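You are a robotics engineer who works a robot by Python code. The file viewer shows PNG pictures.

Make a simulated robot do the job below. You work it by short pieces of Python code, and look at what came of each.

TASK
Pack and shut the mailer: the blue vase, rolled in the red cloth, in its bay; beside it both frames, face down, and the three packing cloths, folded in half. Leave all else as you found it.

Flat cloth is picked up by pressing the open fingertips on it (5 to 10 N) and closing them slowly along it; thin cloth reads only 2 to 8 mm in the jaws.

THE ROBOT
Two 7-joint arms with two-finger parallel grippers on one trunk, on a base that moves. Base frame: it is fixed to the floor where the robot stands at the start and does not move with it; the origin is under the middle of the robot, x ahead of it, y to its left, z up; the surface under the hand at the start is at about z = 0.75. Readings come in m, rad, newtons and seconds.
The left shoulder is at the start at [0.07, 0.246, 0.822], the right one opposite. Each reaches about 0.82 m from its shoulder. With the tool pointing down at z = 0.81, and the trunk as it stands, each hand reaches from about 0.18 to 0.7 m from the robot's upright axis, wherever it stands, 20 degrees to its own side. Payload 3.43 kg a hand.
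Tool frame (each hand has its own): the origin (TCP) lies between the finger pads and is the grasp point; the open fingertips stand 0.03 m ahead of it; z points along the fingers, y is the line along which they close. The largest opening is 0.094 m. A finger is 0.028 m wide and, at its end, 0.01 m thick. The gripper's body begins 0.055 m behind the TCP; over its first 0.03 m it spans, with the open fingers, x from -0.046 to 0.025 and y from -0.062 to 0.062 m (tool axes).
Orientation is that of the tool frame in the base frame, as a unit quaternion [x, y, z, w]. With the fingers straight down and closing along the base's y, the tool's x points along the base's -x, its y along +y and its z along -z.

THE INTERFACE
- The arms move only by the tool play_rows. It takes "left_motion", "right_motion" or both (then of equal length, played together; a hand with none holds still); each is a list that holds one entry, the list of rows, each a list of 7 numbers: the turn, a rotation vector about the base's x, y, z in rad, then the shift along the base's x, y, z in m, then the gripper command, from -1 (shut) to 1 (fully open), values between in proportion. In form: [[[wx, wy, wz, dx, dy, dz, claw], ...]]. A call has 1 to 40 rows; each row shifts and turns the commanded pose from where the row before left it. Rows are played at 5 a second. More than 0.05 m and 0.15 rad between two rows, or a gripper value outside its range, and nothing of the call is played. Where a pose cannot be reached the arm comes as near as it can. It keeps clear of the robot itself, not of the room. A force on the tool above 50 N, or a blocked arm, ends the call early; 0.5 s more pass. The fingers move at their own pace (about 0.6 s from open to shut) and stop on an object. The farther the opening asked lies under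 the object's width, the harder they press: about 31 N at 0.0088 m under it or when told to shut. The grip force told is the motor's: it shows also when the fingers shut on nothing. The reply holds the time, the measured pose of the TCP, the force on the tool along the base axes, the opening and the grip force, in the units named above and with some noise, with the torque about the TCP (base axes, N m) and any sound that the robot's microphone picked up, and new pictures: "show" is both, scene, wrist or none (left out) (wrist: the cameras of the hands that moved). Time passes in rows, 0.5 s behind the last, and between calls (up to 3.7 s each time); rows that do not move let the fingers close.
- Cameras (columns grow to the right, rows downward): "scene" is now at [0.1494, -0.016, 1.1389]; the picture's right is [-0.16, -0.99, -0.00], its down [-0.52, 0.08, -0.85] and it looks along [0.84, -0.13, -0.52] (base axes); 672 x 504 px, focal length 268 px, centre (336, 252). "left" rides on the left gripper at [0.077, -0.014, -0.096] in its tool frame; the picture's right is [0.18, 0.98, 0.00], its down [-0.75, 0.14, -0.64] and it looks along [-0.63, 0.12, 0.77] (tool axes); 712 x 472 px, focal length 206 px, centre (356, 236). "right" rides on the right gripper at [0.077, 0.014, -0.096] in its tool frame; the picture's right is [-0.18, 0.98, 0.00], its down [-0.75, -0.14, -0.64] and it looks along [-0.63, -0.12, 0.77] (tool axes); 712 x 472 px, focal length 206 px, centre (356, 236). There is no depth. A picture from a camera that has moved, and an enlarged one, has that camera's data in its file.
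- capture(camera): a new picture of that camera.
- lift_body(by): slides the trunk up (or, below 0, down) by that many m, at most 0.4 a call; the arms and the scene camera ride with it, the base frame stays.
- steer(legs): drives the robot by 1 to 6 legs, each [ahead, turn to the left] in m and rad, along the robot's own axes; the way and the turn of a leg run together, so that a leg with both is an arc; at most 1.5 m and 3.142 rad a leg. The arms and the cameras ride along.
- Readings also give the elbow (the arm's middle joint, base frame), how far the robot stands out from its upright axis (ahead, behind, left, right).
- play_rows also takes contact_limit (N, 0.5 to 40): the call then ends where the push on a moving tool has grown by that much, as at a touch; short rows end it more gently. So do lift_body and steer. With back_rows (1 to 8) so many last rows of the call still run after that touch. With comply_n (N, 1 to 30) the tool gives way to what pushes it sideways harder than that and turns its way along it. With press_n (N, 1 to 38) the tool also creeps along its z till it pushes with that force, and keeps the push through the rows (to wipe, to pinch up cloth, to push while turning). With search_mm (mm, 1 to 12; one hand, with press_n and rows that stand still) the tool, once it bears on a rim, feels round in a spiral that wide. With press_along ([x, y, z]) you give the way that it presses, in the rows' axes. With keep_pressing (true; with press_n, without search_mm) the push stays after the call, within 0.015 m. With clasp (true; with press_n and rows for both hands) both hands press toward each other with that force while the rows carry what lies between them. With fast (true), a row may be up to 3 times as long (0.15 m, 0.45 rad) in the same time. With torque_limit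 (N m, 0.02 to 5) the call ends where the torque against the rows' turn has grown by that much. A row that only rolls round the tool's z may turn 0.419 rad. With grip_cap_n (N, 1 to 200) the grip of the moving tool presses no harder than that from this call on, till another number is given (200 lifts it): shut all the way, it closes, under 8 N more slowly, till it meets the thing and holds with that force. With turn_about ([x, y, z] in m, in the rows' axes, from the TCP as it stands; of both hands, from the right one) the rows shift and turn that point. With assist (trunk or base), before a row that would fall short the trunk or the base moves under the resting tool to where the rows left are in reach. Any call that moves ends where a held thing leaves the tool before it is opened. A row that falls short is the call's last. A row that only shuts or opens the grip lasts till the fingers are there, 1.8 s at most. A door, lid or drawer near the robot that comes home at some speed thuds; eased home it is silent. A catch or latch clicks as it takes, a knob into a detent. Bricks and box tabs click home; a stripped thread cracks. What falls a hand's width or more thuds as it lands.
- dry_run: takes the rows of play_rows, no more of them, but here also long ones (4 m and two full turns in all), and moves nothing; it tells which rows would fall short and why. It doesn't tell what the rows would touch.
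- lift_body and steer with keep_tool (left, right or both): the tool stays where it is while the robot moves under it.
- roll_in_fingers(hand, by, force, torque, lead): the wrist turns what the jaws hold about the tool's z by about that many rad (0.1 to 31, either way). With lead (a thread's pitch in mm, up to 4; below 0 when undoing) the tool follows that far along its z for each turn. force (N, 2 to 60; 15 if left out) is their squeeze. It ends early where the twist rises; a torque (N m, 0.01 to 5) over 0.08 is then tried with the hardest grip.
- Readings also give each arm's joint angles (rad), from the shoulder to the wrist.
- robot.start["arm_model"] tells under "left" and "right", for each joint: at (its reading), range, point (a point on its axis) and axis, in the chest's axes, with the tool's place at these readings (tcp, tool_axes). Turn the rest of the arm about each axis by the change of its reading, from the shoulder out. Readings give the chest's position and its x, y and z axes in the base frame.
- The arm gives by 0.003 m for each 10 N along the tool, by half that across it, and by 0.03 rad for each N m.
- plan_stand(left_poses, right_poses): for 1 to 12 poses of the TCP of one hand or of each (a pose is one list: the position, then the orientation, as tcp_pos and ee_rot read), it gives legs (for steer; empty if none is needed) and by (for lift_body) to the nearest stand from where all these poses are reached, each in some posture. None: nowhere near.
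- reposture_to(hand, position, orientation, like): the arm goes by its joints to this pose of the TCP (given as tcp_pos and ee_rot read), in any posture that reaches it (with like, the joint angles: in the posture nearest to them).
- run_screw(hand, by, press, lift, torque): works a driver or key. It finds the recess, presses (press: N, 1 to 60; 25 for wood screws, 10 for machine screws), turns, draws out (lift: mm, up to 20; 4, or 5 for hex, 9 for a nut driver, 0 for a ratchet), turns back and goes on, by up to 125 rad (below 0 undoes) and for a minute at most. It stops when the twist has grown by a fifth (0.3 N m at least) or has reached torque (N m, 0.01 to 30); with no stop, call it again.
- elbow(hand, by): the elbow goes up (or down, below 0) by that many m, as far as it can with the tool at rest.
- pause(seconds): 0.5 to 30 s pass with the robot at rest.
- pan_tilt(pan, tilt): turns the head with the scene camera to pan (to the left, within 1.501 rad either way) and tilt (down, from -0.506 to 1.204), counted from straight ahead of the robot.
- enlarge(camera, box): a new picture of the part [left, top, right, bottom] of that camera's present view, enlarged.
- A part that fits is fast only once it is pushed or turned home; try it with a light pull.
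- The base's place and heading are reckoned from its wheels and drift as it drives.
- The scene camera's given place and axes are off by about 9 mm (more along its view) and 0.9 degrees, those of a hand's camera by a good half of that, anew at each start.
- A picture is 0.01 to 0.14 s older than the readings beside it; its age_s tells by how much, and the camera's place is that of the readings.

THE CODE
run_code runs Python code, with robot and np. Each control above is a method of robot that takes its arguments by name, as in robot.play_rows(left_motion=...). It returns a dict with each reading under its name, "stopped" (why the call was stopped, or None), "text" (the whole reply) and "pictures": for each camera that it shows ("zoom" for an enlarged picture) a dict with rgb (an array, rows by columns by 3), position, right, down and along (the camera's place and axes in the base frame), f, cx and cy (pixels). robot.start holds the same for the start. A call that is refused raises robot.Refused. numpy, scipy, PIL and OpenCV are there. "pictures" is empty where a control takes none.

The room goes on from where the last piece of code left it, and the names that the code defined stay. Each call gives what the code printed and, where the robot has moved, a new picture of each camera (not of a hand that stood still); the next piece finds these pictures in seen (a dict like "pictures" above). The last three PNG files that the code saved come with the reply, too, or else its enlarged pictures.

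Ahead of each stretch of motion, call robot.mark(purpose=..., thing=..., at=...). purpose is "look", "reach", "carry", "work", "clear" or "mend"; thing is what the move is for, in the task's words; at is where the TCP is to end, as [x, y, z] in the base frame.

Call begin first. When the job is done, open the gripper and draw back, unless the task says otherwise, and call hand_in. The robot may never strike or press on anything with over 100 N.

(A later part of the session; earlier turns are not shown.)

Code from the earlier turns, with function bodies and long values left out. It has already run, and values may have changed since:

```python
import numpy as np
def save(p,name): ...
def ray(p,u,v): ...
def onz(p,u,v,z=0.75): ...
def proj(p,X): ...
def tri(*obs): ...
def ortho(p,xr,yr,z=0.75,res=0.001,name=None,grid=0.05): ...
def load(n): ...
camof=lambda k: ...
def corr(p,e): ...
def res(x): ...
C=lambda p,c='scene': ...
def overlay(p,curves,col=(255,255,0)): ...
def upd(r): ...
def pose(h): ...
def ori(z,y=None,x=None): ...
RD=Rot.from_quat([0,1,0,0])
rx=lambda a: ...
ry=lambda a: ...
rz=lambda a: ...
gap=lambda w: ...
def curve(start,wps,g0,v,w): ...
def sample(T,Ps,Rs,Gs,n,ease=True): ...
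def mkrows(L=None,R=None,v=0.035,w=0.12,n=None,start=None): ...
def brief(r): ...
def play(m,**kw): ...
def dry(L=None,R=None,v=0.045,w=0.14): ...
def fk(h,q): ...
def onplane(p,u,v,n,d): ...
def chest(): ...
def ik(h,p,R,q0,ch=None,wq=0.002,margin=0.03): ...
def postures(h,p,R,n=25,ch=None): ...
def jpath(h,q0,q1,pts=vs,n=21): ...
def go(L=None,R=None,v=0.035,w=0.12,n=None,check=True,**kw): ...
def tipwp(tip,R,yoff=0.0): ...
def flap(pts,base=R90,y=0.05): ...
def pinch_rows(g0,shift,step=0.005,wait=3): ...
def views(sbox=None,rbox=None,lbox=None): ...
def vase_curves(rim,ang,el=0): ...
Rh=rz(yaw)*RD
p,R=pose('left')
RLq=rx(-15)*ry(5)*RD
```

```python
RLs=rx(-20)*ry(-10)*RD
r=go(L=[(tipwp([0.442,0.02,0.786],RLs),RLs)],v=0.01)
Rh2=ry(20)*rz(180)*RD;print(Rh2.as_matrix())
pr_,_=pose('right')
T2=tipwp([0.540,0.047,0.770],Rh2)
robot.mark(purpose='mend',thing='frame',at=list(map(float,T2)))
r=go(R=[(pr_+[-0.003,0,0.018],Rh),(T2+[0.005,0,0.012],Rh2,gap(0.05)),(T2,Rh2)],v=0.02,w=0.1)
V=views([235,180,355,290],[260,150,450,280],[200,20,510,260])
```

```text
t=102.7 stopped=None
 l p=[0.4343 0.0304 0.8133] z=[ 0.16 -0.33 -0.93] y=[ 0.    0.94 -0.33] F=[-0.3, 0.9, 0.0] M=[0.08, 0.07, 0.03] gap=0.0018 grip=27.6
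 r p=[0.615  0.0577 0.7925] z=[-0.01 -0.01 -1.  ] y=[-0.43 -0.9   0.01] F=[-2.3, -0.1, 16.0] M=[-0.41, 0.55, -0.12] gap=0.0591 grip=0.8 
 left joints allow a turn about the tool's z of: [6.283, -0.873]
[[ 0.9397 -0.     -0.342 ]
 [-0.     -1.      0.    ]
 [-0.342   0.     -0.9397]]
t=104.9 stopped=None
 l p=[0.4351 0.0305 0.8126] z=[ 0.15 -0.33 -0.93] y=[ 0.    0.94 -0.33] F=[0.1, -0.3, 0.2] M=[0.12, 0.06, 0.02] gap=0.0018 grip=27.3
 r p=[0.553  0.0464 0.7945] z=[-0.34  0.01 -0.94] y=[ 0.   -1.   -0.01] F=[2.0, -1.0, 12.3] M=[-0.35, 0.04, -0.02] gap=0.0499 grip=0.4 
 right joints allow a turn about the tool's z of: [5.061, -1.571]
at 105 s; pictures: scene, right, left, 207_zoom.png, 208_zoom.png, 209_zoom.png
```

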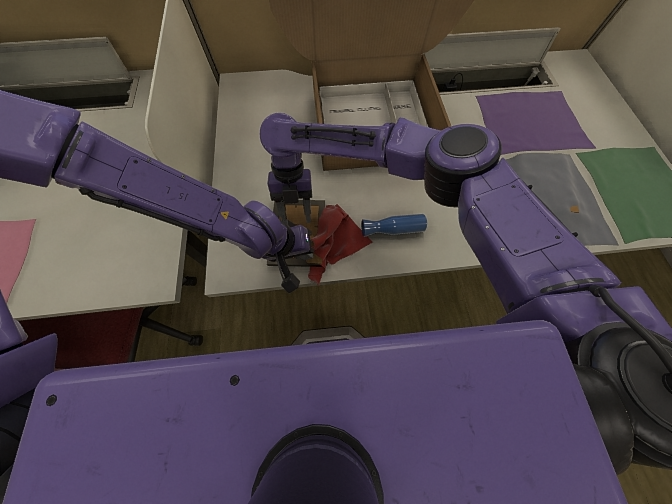

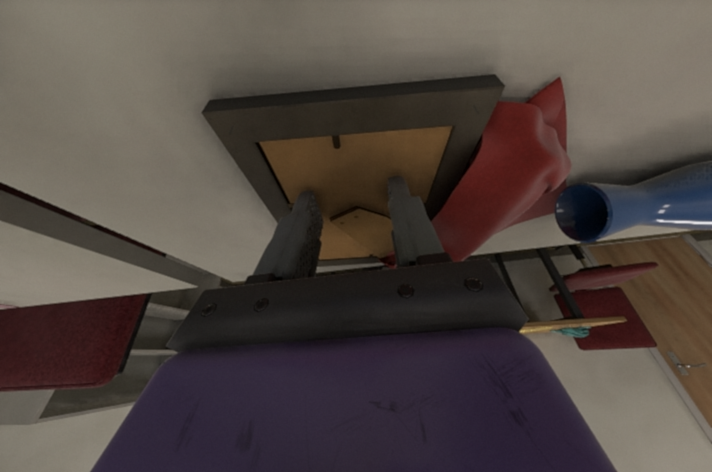

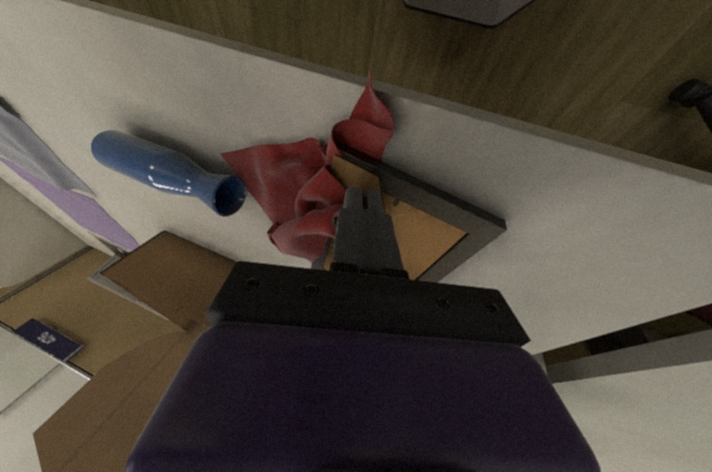

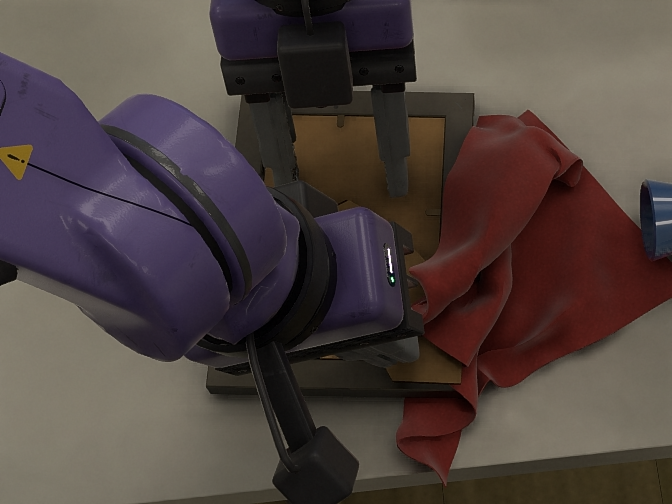

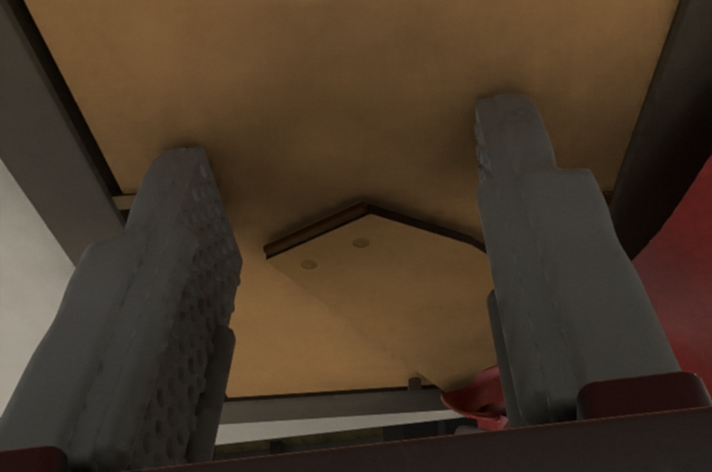

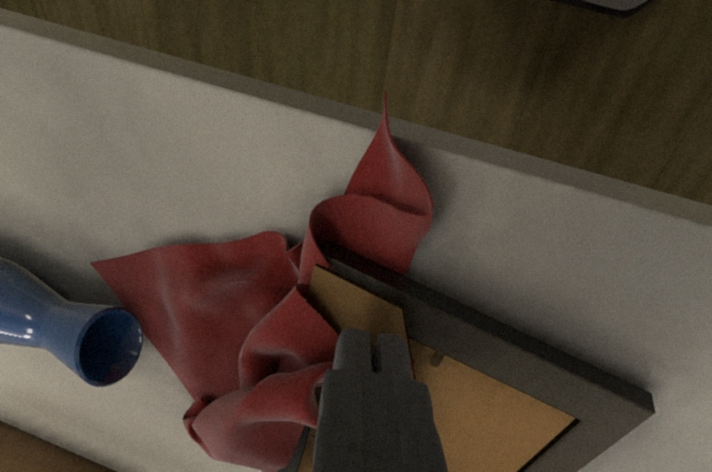

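```python
r=play({'right_motion':[[[0,0,0,0,0,0,gap(0.05)]]*3]},press_n=18,keep_pressing=True,press_along=[0,0,-1])
robot.mark(purpose='mend',thing='red cloth',at=[0.45,-0.045,0.825])
RLt=rx(-5)*ry(-8)*RD
r=go(L=[(tipwp([0.452,-0.012,0.79],RLt),RLt),(tipwp([0.455,-0.05,0.797],RLt),RLt,None,0.003)],v=0.006,w=0.06,contact_limit=8)
V=views([235,180,355,290],[260,150,450,280],[200,20,510,260])
```

```text
t=106.1 stopped=None
 l p=[0.4347 0.0303 0.813 ] z=[ 0.16 -0.33 -0.93] y=[ 0.    0.94 -0.33] F=[0.5, -0.3, -0.3] M=[0.11, 0.09, 0.0] gap=0.0018 grip=27.3
 r p=[0.5528 0.0465 0.7942] z=[-0.33  0.01 -0.94] y=[-0.   -1.   -0.01] F=[1.4, -1.0, 17.9] M=[-0.34, 0.01, 0.0] gap=0.0499 grip=0.0 
 right joints allow a turn about the tool's z of: [4.887, -1.571]
t=110.8 stopped=None
 l p=[ 0.4505 -0.0453  0.8262] z=[ 0.14 -0.08 -0.99] y=[-0.01  1.   -0.08] F=[-1.6, 6.3, -0.6] M=[0.03, 0.05, 0.09] gap=0.0020 grip=27.7
 r p=[0.5538 0.0451 0.7942] z=[-0.33  0.   -0.94] y=[ 0.01 -1.   -0.  ] F=[2.3, -5.1, 18.5] M=[-0.47, -0.06, 0.1] gap=0.0507 grip=2.1 
 left joints allow a turn about the tool's z of: [5.061, -1.222]
at 111 s; pictures: scene, left, 214_zoom.png, 215_zoom.png, 216_zoom.png
```

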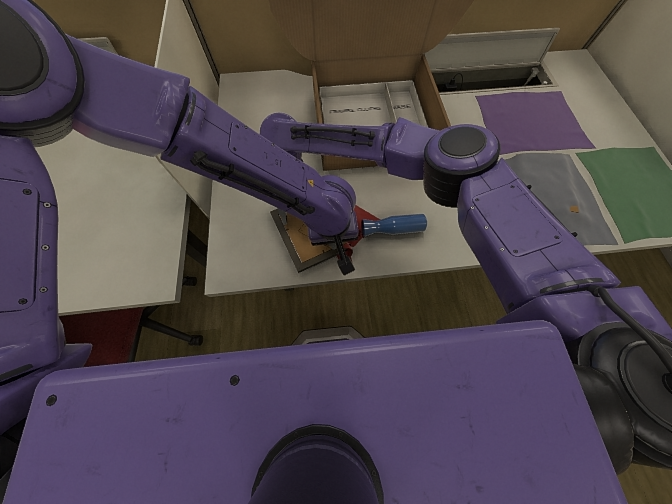

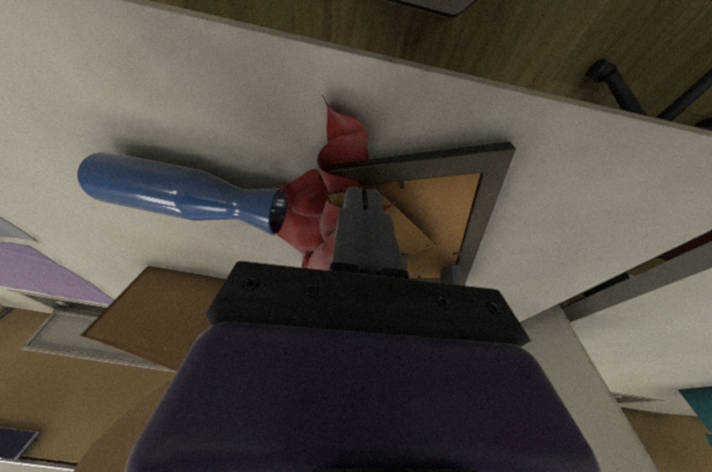

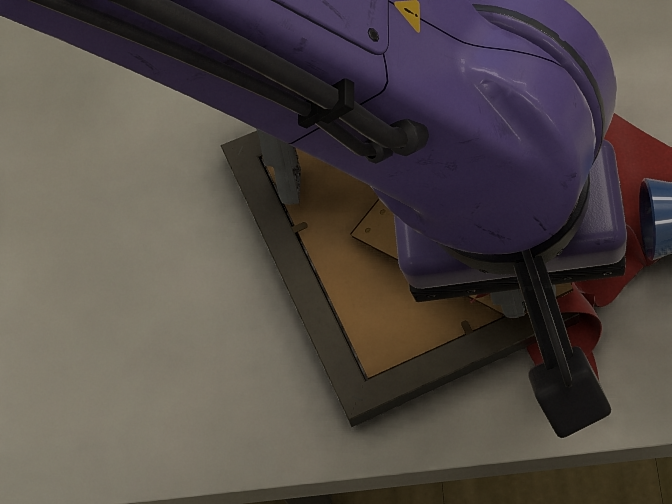

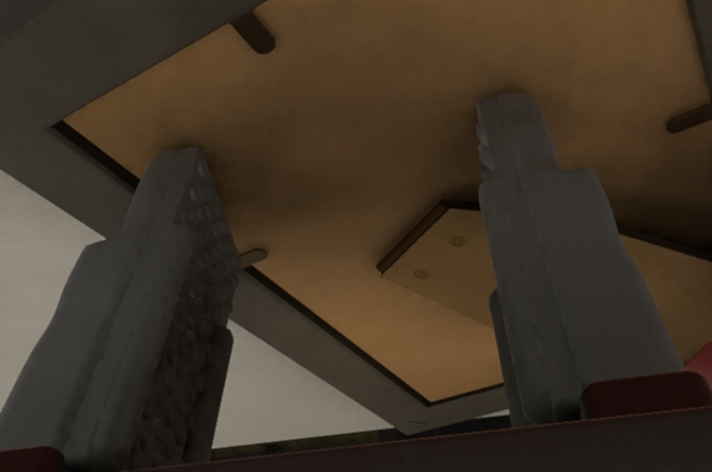

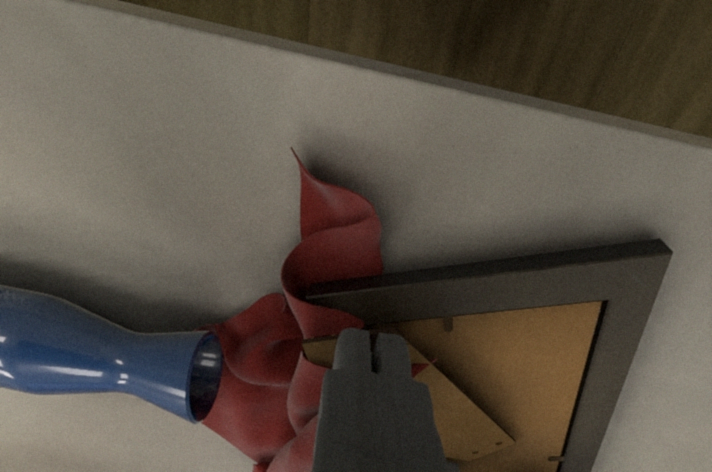

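```python
z1=robot.enlarge(camera='left',box=[300,150,440,270]);z2=robot.enlarge(camera='scene',box=[300,225,365,275]);z3=robot.enlarge(camera='right',box=[380,130,600,290])
```

```text
at 111 s; pictures: 218_zoom.png, 219_zoom.png, 220_zoom.png
```

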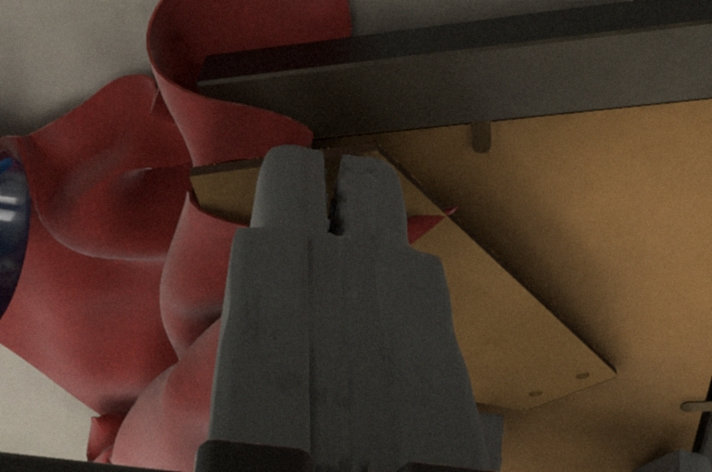

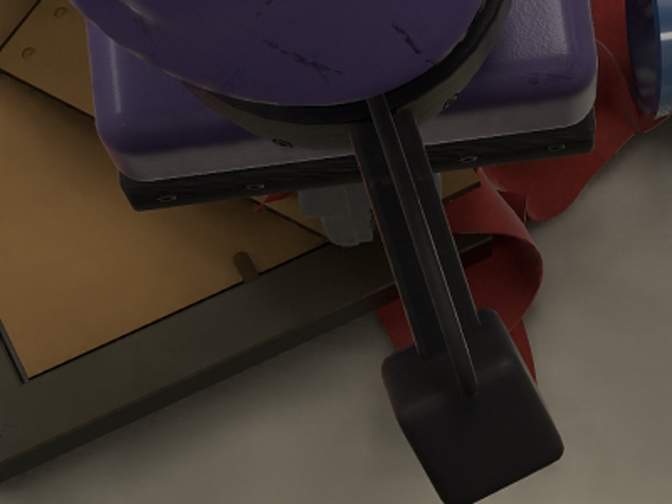

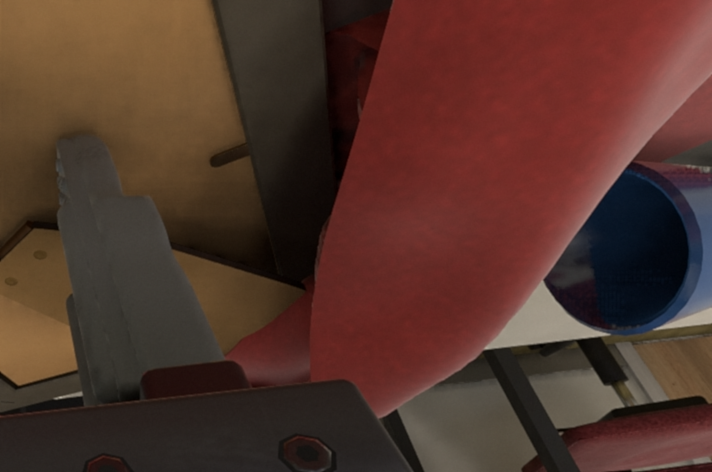

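```python
p,R=pose('left')
r=go(L=[(p+[-0.022,-0.045,0.014],R)],v=0.003,contact_limit=6)
V=views([255,190,375,290],[380,130,600,290],[250,100,480,270])
```

```text
t=112.9 stopped=stopped in row 8 (left hand): the force on the tool changed by as much as was asked; the commanded pose now lies on the row's line, as far along as the tool got
 l p=[ 0.4465 -0.0555  0.8285] z=[ 0.15 -0.08 -0.99] y=[-0.01  1.   -0.08] F=[1.9, 4.4, -1.5] M=[0.2, -0.08, 0.08] gap=0.0020 grip=27.7
 r p=[0.5525 0.0449 0.7942] z=[-0.34  0.   -0.94] y=[ 0. -1. -0.] F=[-1.1, -6.2, 17.1] M=[-0.44, 0.08, -0.06] gap=0.0508 grip=2.7 
 left joints allow a turn about the tool's z of: [5.236, -1.222] | stopped in row 8 (left hand): the force on the tool changed by as much as was asked; the commanded pose now lies on the row's line, as far along as the tool got
at 113 s; pictures: scene, left, 223_zoom.png, 224_zoom.png, 225_zoom.png
```

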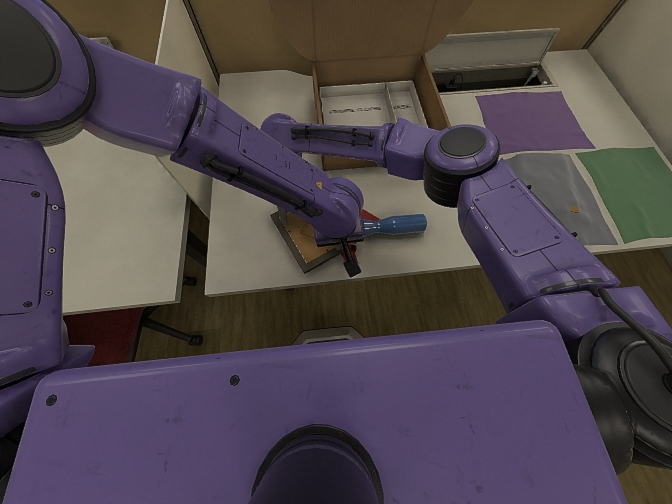

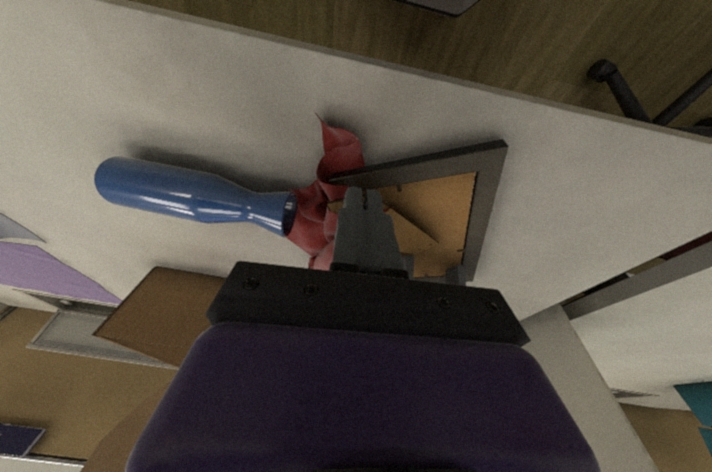

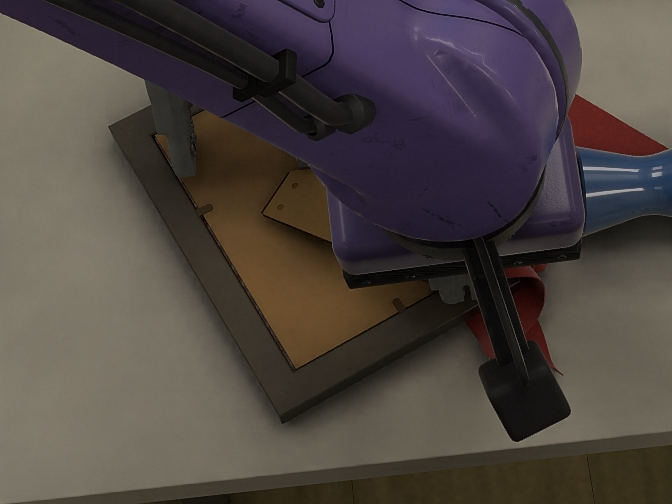

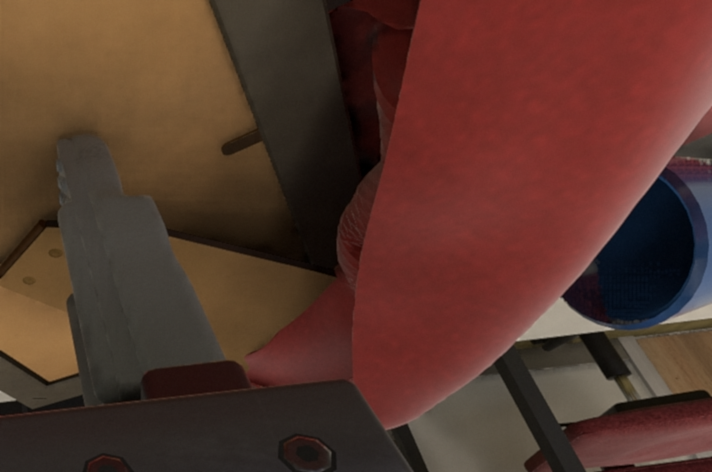

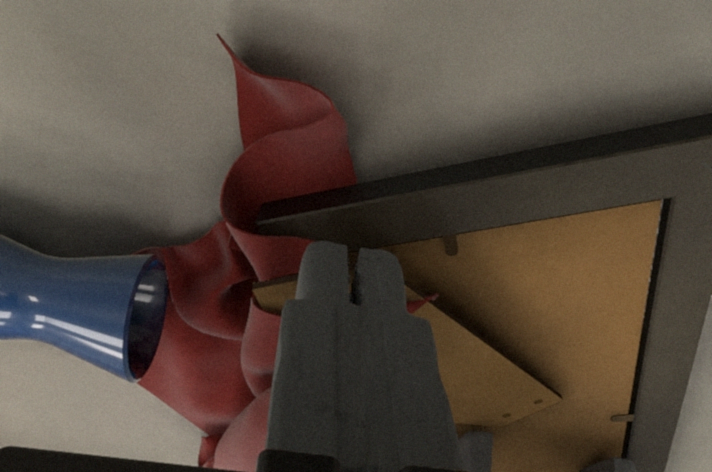

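```python
l218,s219,r220=C(load(218),'left'),C(load(219)),C(load(220),'right')
tip=tri((l218,189,171),(s219,481,188));hl=onz(l218,617,373,0.766);hr=onz(l218,520,410,0.766);hr2=onz(r220,28,222,0.766)
print(tip,hl,hr,hr2)
hm=(hl+hr)/2;ex=(hr-hl)/np.linalg.norm(hr-hl);ax=tip[0]-hm;ax-=ex*(ax@ex);print('len',np.linalg.norm(ax),'open',np.degrees(np.arcsin(ax[2]/np.linalg.norm(ax))));ax/=np.linalg.norm(ax);nb=np.cross(ax,ex)
loc=lambda X:np.array([(X-hm)@ax,(X-hm)@ex])
for nm,p_,u_,v_ in[('A',r220,222,358),('edge',r220,305,290),('kink',r220,150,240),('tip',l218,189,171),('tipL',l218,376,150)]:
    X=onplane(p_,u_,v_,nb,nb@hm);print(nm,X,loc(X))
print('left tip',loc(np.array([0.455,-0.048,0.797])))
l122=C(load(122),'left');print(onz(l122,345,10,0.767))
s115=C(load(115));print([onz(s115,u,v,0.767) for u,v in[(52,315),(85,372),(122,257)]])
zs=robot.enlarge(camera='scene',box=[255,190,375,290])['pictures']['zoom']
print([onz(C(zs),u,v,0.763) for u,v in[(108,127),(280,415)]],[onz(C(zs),u,v,0.766) for u,v in[(262,213),(283,172)]])
```

```text
(array([ 0.4491, -0.0719,  0.7955]), [0.0004573154018392485, 0.0004573154018392393]) [0.5073 0.0428 0.766 ] [0.5297 0.0247 0.766 ] [0.5374 0.0302 0.766 ]
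len 0.12923406816135896 open 13.197833218106615
A [ 0.479  -0.0227  0.7821] [0.0706 0.0047]
edge [ 0.5111 -0.0377  0.7801] [0.0619 0.0391]
kink [0.5289 0.001  0.7704] [0.0194 0.0287]
tip [ 0.4492 -0.0715  0.7954] [0.1288 0.0122]
tipL [ 0.4394 -0.0392  0.791 ] [ 0.1093 -0.0157]
left tip [0.1078 0.0019]
[0.6287 0.111  0.767 ]
[array([0.5934, 0.1811, 0.767 ]), array([0.5613, 0.1651, 0.767 ]), array([0.6227, 0.1489, 0.767 ])]
[array([0.5644, 0.1164, 0.763 ]), array([0.3985, 0.0359, 0.763 ])] [array([0.5053, 0.0389, 0.766 ]), array([0.5276, 0.027 , 0.766 ])]
at 113 s; pictures: 227_zoom.png
```

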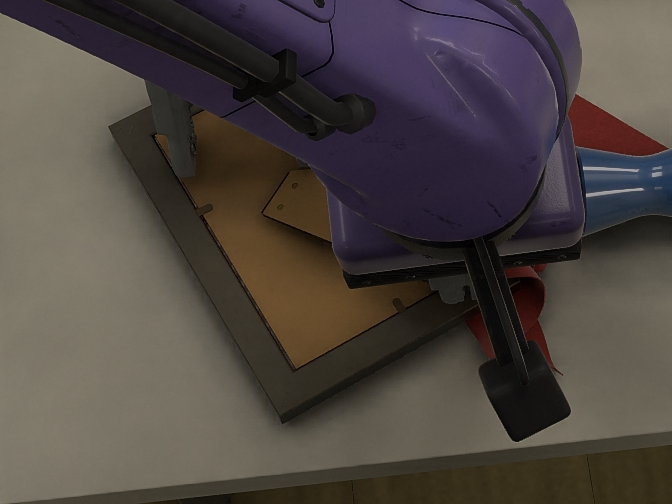

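```python
RLu=rx(-15)*ry(-25)*RD
robot.mark(purpose='mend',thing='red cloth',at=[0.47,-0.01,0.89])
r=go(L=[(tipwp([0.463,-0.038,0.822],RLu),RLu),(tipwp([0.478,-0.02,0.845],RLu),RLu,None,0.005),(tipwp([0.488,-0.008,0.88],RLu),RLu,None,0.003)],v=0.006,w=0.07,contact_limit=9)
V=views([255,190,375,290],[300,130,600,290],[230,60,500,270])
```

```text
t=117.6 stopped=stopped in row 20 (left hand): the force on the tool changed by as much as was asked; the commanded pose now lies on the row's line, as far along as the tool got
 l p=[ 0.4702 -0.0082  0.8832] z=[ 0.41 -0.24 -0.88] y=[ 0.01  0.97 -0.26] F=[-1.8, -0.5, -6.2] M=[0.09, 0.22, -0.03] gap=0.0018 grip=28.2
 r p=[0.5534 0.0459 0.7944] z=[-0.34  0.   -0.94] y=[ 0. -1. -0.] F=[2.5, -1.5, 18.8] M=[-0.56, 0.14, -0.01] gap=0.0502 grip=0.4 
 left joints allow a turn about the tool's z of: [1.396, -0.524] | stopped in row 20 (left hand): the force on the tool changed by as much as was asked; the commanded pose now lies on the row's line, as far along as the tool got
at 118 s; pictures: scene, left, 230_zoom.png, 231_zoom.png, 232_zoom.png
```

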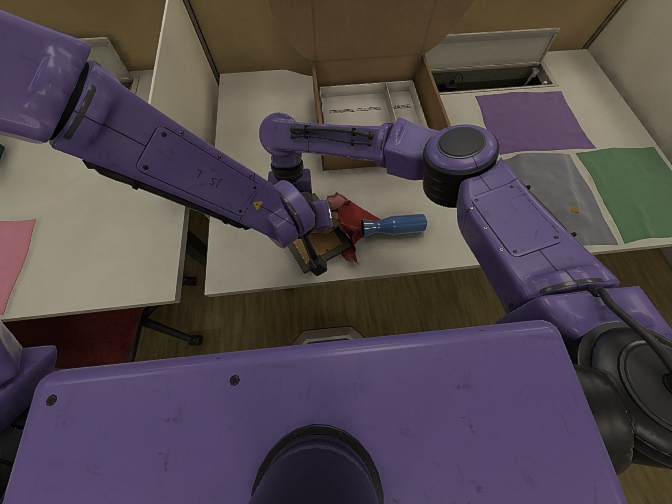

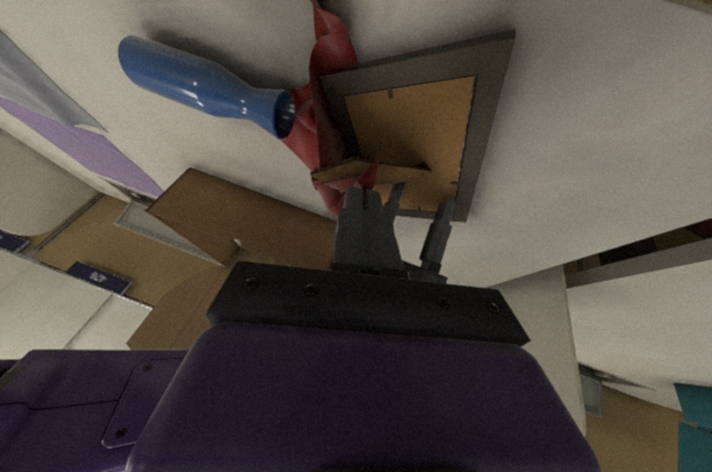

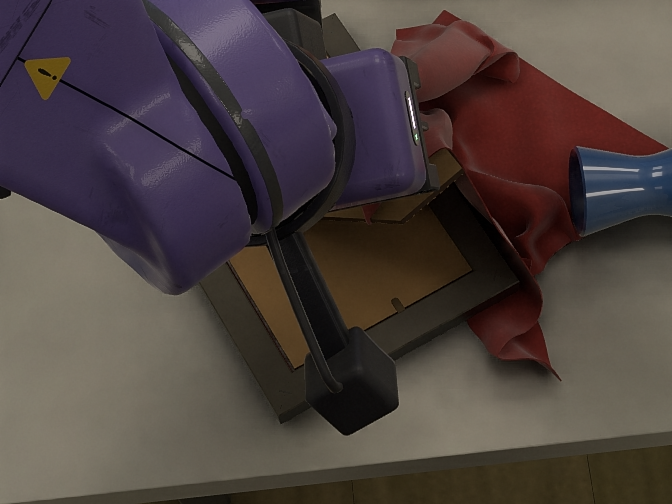

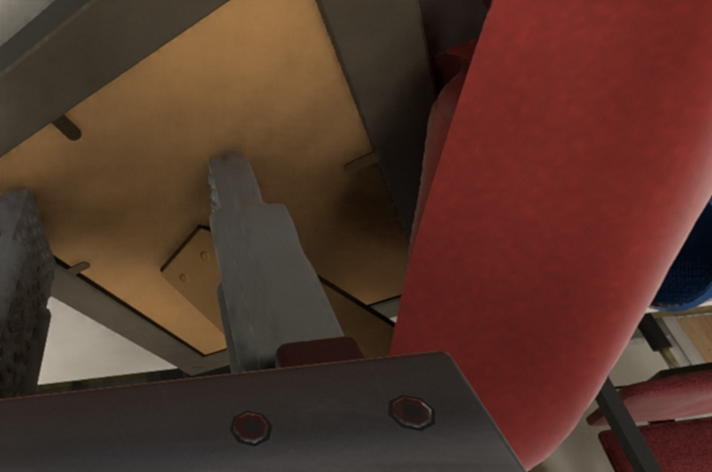

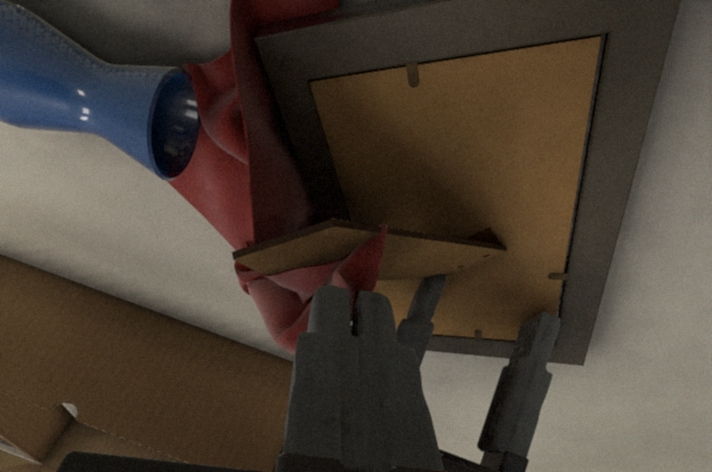

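```python
z1=robot.enlarge(camera='left',box=[300,135,420,215]);z2=robot.enlarge(camera='scene',box=[305,205,365,250])
```

```text
at 118 s; pictures: 234_zoom.png, 235_zoom.png
```

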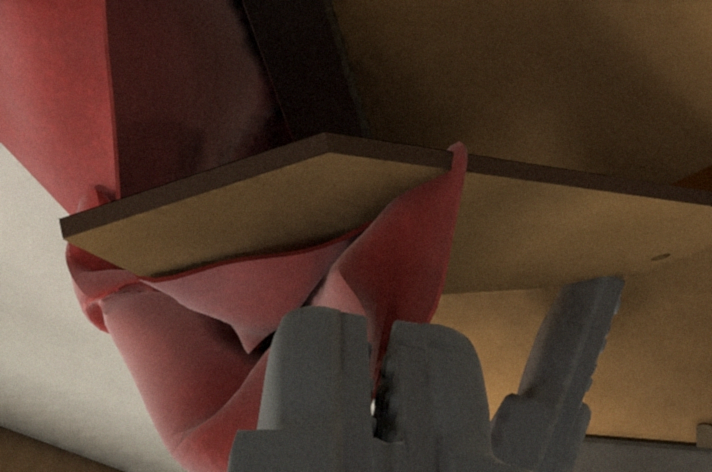

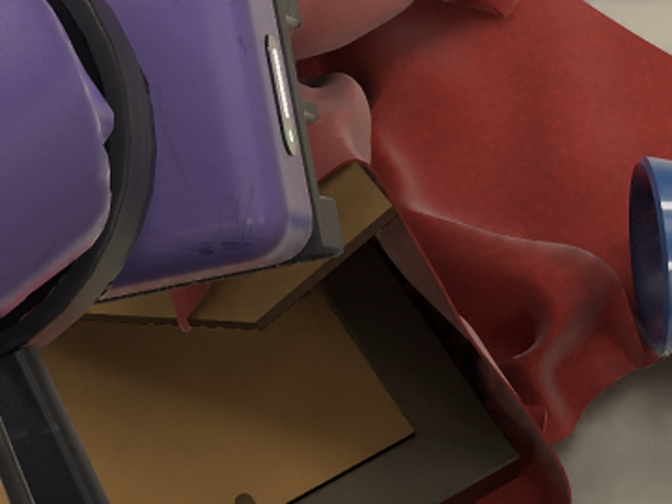

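```python
r=go(L=[(tipwp([0.465,-0.032,0.825],RLu),RLu),(tipwp([0.456,-0.048,0.803],RLt),RLt)],v=0.012,w=0.1)
r=play({'right_motion':[[[0,0,0,0,0,0,gap(0.05)]]*3]},press_n=26,keep_pressing=True,press_along=[0,0,-1])
robot.mark(purpose='mend',thing='red cloth',at=[0.415,-0.105,0.84])
p,R=pose('left')
r=go(L=[(p+[-0.022,-0.036,0.006],R)],v=0.002,contact_limit=18)
V=views([255,190,375,290],[380,130,600,290],[250,100,480,270])
```

```text
t=120.2 stopped=None
 l p=[ 0.4516 -0.045   0.834 ] z=[ 0.15 -0.1  -0.98] y=[-0.   1.  -0.1] F=[0.7, 1.0, -0.1] M=[-0.01, -0.08, 0.0] gap=0.0018 grip=27.3
 r p=[0.553  0.046  0.7941] z=[-0.34  0.   -0.94] y=[ 0. -1. -0.] F=[1.6, -2.0, 18.4] M=[-0.4, 0.0, -0.05] gap=0.0500 grip=0.4 
 left joints allow a turn about the tool's z of: [5.061, -0.873]
t=120.9 stopped=None
 l p=[ 0.4515 -0.0455  0.8337] z=[ 0.15 -0.09 -0.98] y=[ 0.    1.   -0.09] F=[0.9, 0.5, -0.1] M=[0.07, -0.08, 0.01] gap=0.0018 grip=27.4
 r p=[0.553 0.046 0.794] z=[-0.33  0.   -0.94] y=[ 0. -1. -0.] F=[0.8, -2.2, 25.1] M=[-0.51, 0.02, -0.05] gap=0.0500 grip=0.5 
 right joints allow a turn about the tool's z of: [4.887, -1.571]
t=125.9 stopped=None
 l p=[ 0.4293 -0.0814  0.8397] z=[ 0.15 -0.09 -0.98] y=[-0.    1.   -0.09] F=[1.4, 1.2, -0.7] M=[0.01, 0.03, 0.0] gap=0.0018 grip=27.0
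 r p=[0.553  0.0461 0.794 ] z=[-0.33  0.   -0.94] y=[ 0. -1. -0.] F=[0.2, -1.9, 25.1] M=[-0.52, -0.03, -0.04] gap=0.0500 grip=0.9 
 left joints allow a turn about the tool's z of: [5.236, -0.524]
at 126 s; pictures: scene, left, 241_zoom.png, 242_zoom.png, 243_zoom.png
```

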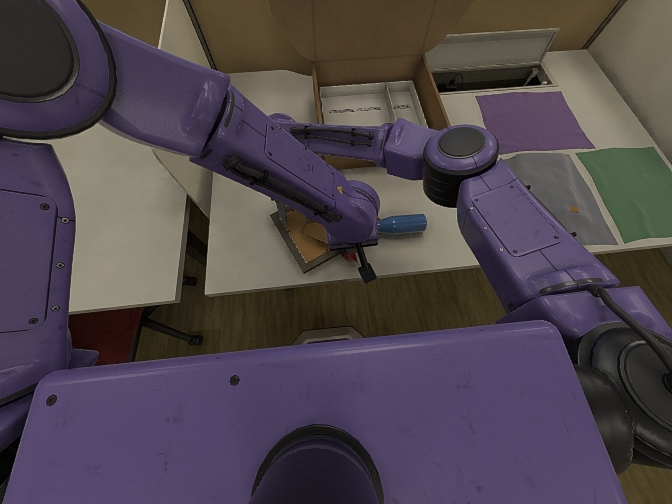

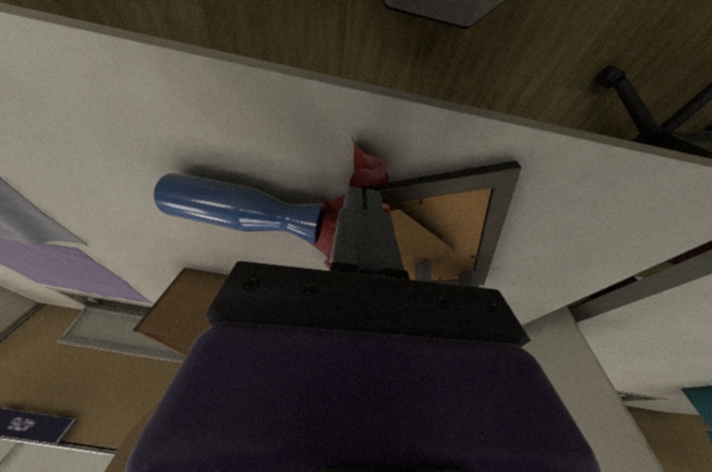

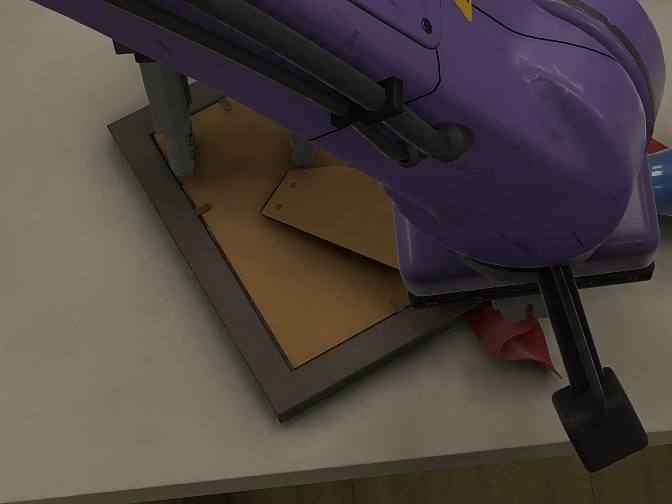

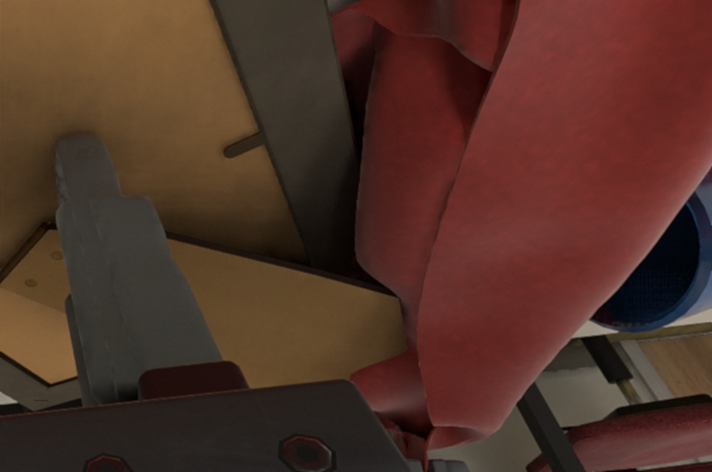

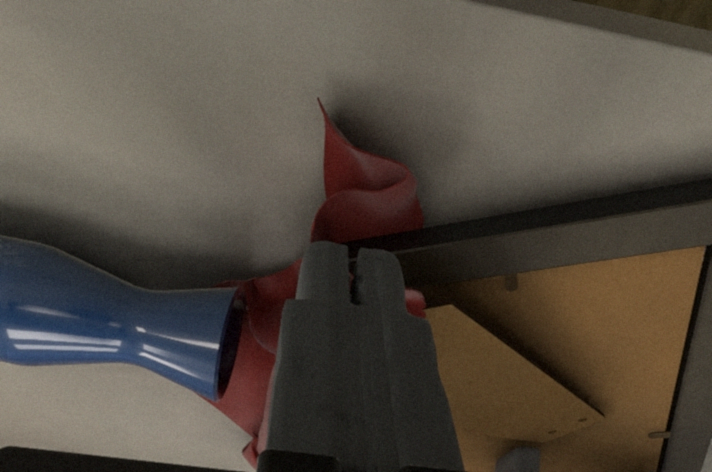

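```python
p,R=pose('left')
r=go(L=[(p+[-0.016,-0.026,0.006],R)],v=0.003,contact_limit=16)
V=views([255,190,395,300],[380,130,600,290],[250,100,480,270])
```

```text
t=129.3 stopped=None
 l p=[ 0.4141 -0.1082  0.8458] z=[ 0.15 -0.1  -0.98] y=[ 0.   1.  -0.1] F=[0.5, 0.2, -0.6] M=[0.0, -0.05, 0.01] gap=0.0018 grip=27.1
 r p=[0.553  0.0462 0.794 ] z=[-0.33  0.   -0.94] y=[ 0. -1. -0.] F=[0.6, -1.5, 25.2] M=[-0.52, -0.01, -0.06] gap=0.0500 grip=1.2 
 left joints allow a turn about the tool's z of: [5.236, -0.349]
at 129 s; pictures: scene, left, 247_zoom.png, 248_zoom.png, 249_zoom.png
```

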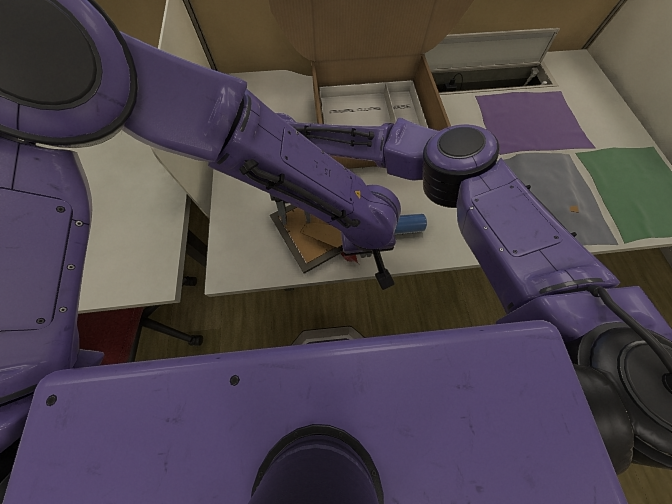

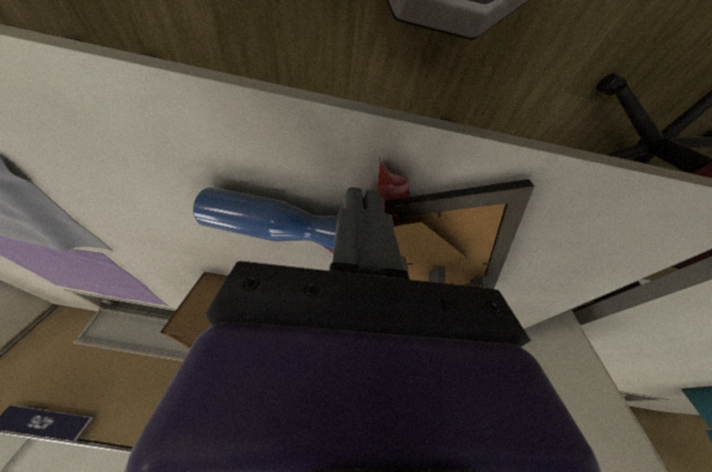

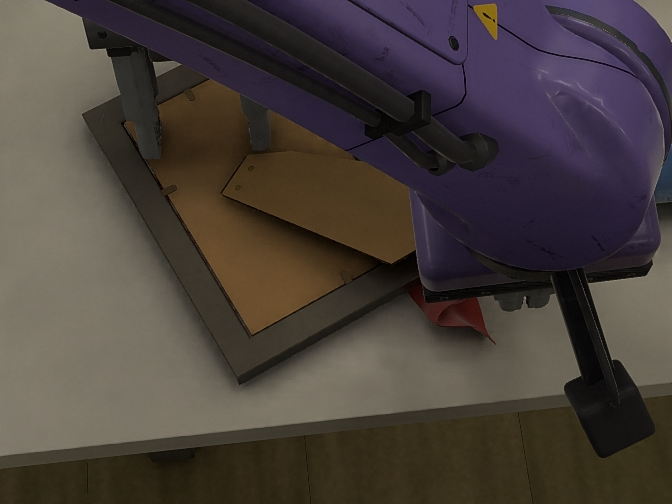

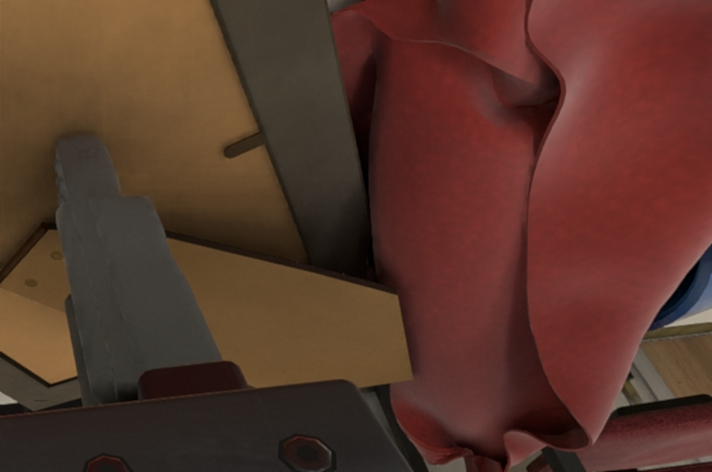

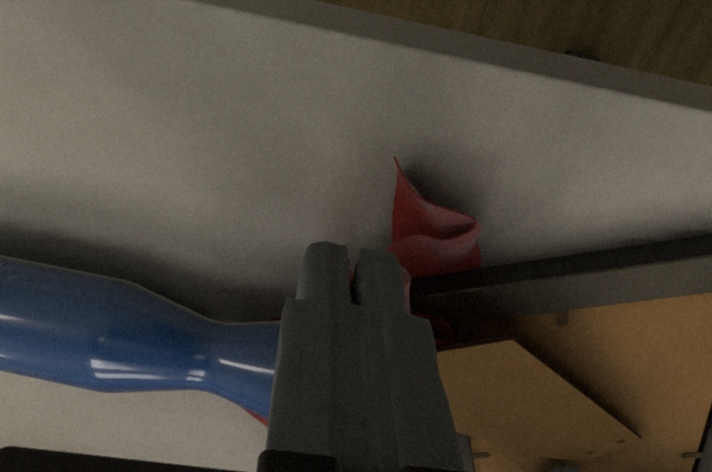

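```python
r=play({'right_motion':[[[0,0,0,0,0,0,gap(0.05)]]*3]},press_n=5,keep_pressing=True,press_along=[0,0,-1])
p,R=pose('right');tip0=p+R.apply([0,0,0.03]);print(tip0)
Rh3=rz(12)*ry(4)*rz(180)*RD
T3=tipwp(tip0+[0.005,0.085,-0.001],Rh3)
robot.mark(purpose='mend',thing='frame',at=list(map(float,T3)))
r=go(R=[(T3,Rh3)],v=0.009,w=0.05,press_n=5,press_along=[0,0,-1])
V=views([235,170,395,300],None,[200,80,520,280])
```

```text
t=130.1 stopped=None
 l p=[ 0.4156 -0.1078  0.8453] z=[ 0.15 -0.1  -0.98] y=[ 0.   1.  -0.1] F=[0.3, 0.5, -0.4] M=[-0.04, -0.04, -0.01] gap=0.0018 grip=27.1
 r p=[0.553  0.0459 0.7944] z=[-0.34  0.01 -0.94] y=[ 0.   -1.   -0.01] F=[1.4, -0.1, 7.6] M=[-0.18, 0.02, -0.05] gap=0.0499 grip=0.1 
 right joints allow a turn about the tool's z of: [4.887, -1.571]
[0.5429 0.0461 0.7662]
Traceback (most recent call last):
  File "code68", line 6, in <module>
    r=go(R=[(T3,Rh3)],v=0.009,w=0.05,press_n=5,press_along=[0,0,-1])
  File "code24", line 7, in go
    if 'every row is in reach' not in t: raise RuntimeError(t)
                                         ^^^^^^^^^^^^^^^^^^^^^
RuntimeError: right hand would fall short: row 11 (row 11: the arm would meet the other arm; short by 0.003 m and 0.017 rad; the last pose is in reach with the trunk moved by -0.05 m; with assist the robot looks for a place from which the rows are in reach)
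at 130 s; pictures: scene
```

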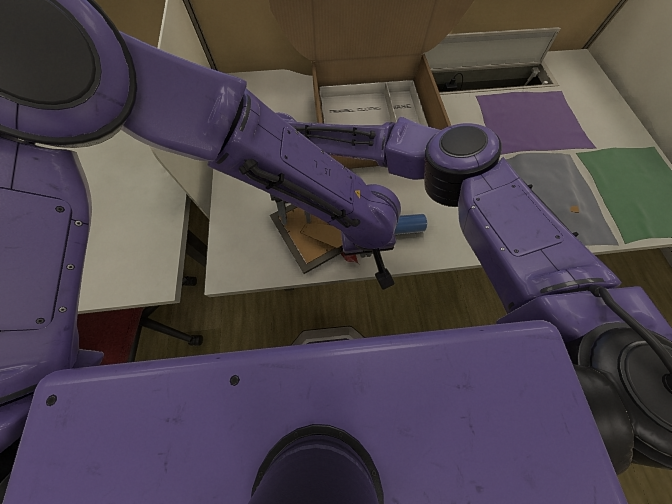

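```python
RLs=rx(-28)*ry(-12)*RD
r=go(L=[(tipwp([0.415,-0.11,0.815],RLs),RLs)],w=0.1)
Rh3=rz(12)*ry(8)*rz(180)*RD
T3=tipwp(tip0+[0.008,0.08,-0.001],Rh3)
r=go(R=[(T3,Rh3)],v=0.009,w=0.05,press_n=5,press_along=[0,0,-1])
V=views([235,170,395,300],None,[200,80,520,280])
```

```text
t=131.9 stopped=None
 l p=[ 0.4093 -0.0961  0.8409] z=[ 0.21 -0.46 -0.86] y=[ 0.    0.88 -0.47] F=[0.2, -0.6, 0.1] M=[0.15, -0.07, 0.03] gap=0.0018 grip=27.1
 r p=[0.5523 0.0461 0.7946] z=[-0.34  0.01 -0.94] y=[ 0.   -1.   -0.01] F=[2.0, -0.6, 5.3] M=[-0.13, 0.1, -0.04] gap=0.0499 grip=0.0 
 left joints allow a turn about the tool's z of: [1.571, -0.524]
t=134.5 stopped=None
 l p=[ 0.409  -0.0964  0.841 ] z=[ 0.21 -0.46 -0.86] y=[ 0.    0.88 -0.47] F=[-0.3, -0.8, 0.3] M=[0.15, -0.07, 0.03] gap=0.0018 grip=27.1
 r p=[0.5545 0.1259 0.7931] z=[-0.14 -0.03 -0.99] y=[ 0.21 -0.98  0.  ] F=[0.1, -2.2, 4.3] M=[-0.13, 0.16, -0.06] gap=0.0502 grip=1.3 
 right joints allow a turn about the tool's z of: [4.887, -1.222] | heard: thud
at 134 s; pictures: scene, right, left, 258_zoom.png, 259_zoom.png
```

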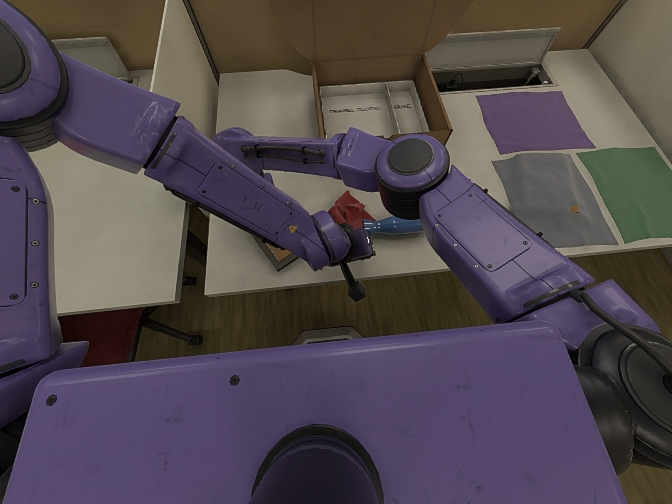

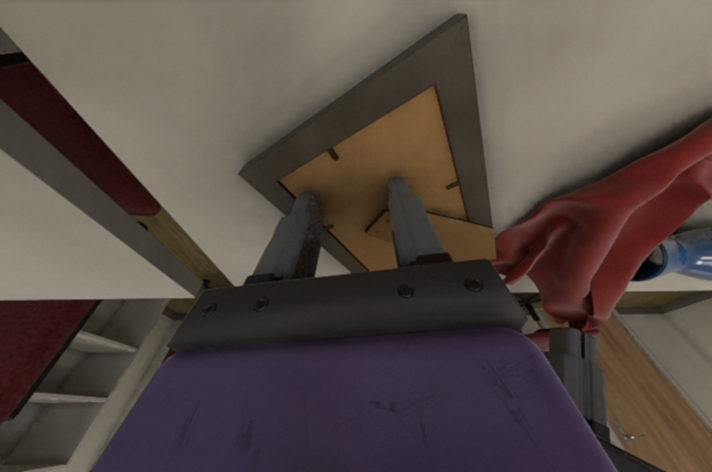

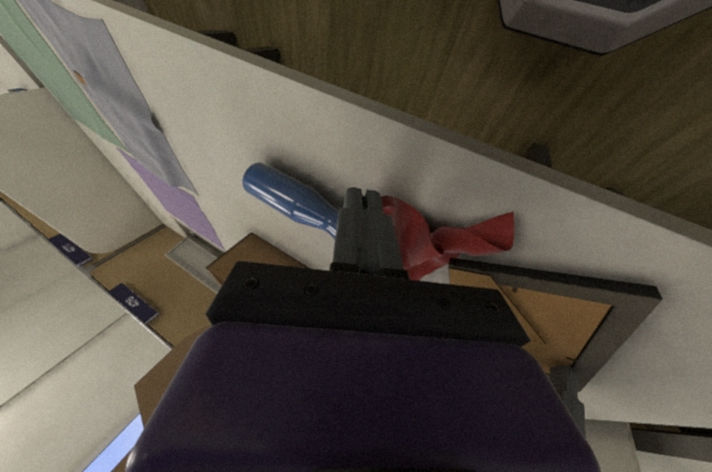

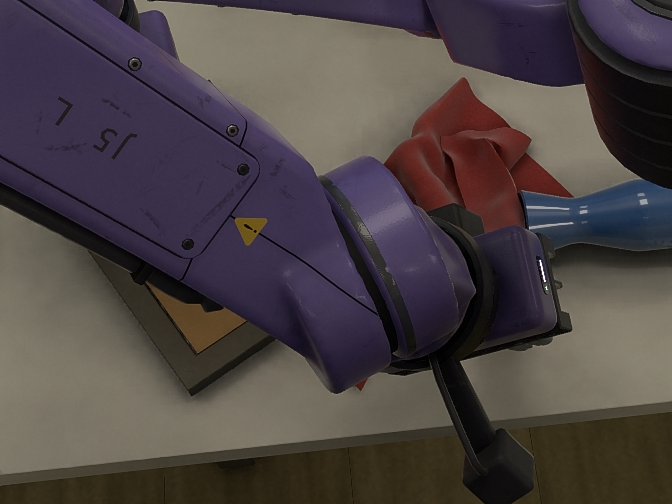

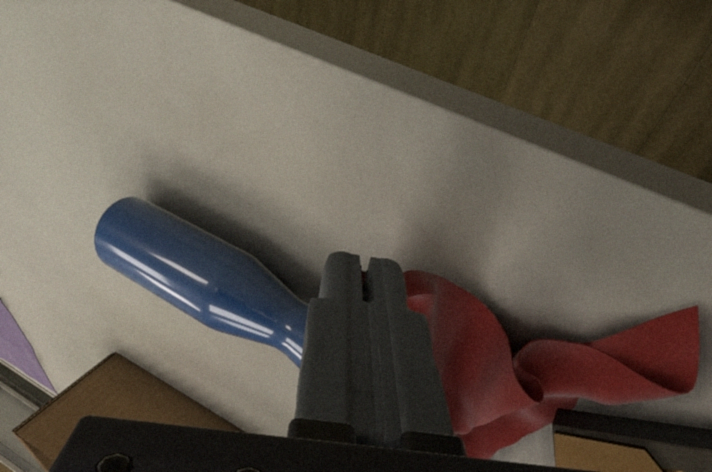

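```python
z1=robot.enlarge(camera='right',box=[330,150,560,300]);z2=robot.enlarge(camera='right',box=[480,100,712,340]);z3=robot.enlarge(camera='scene',box=[315,180,400,245])
```

```text
at 134 s; pictures: 261_zoom.png, 262_zoom.png, 263_zoom.png
```

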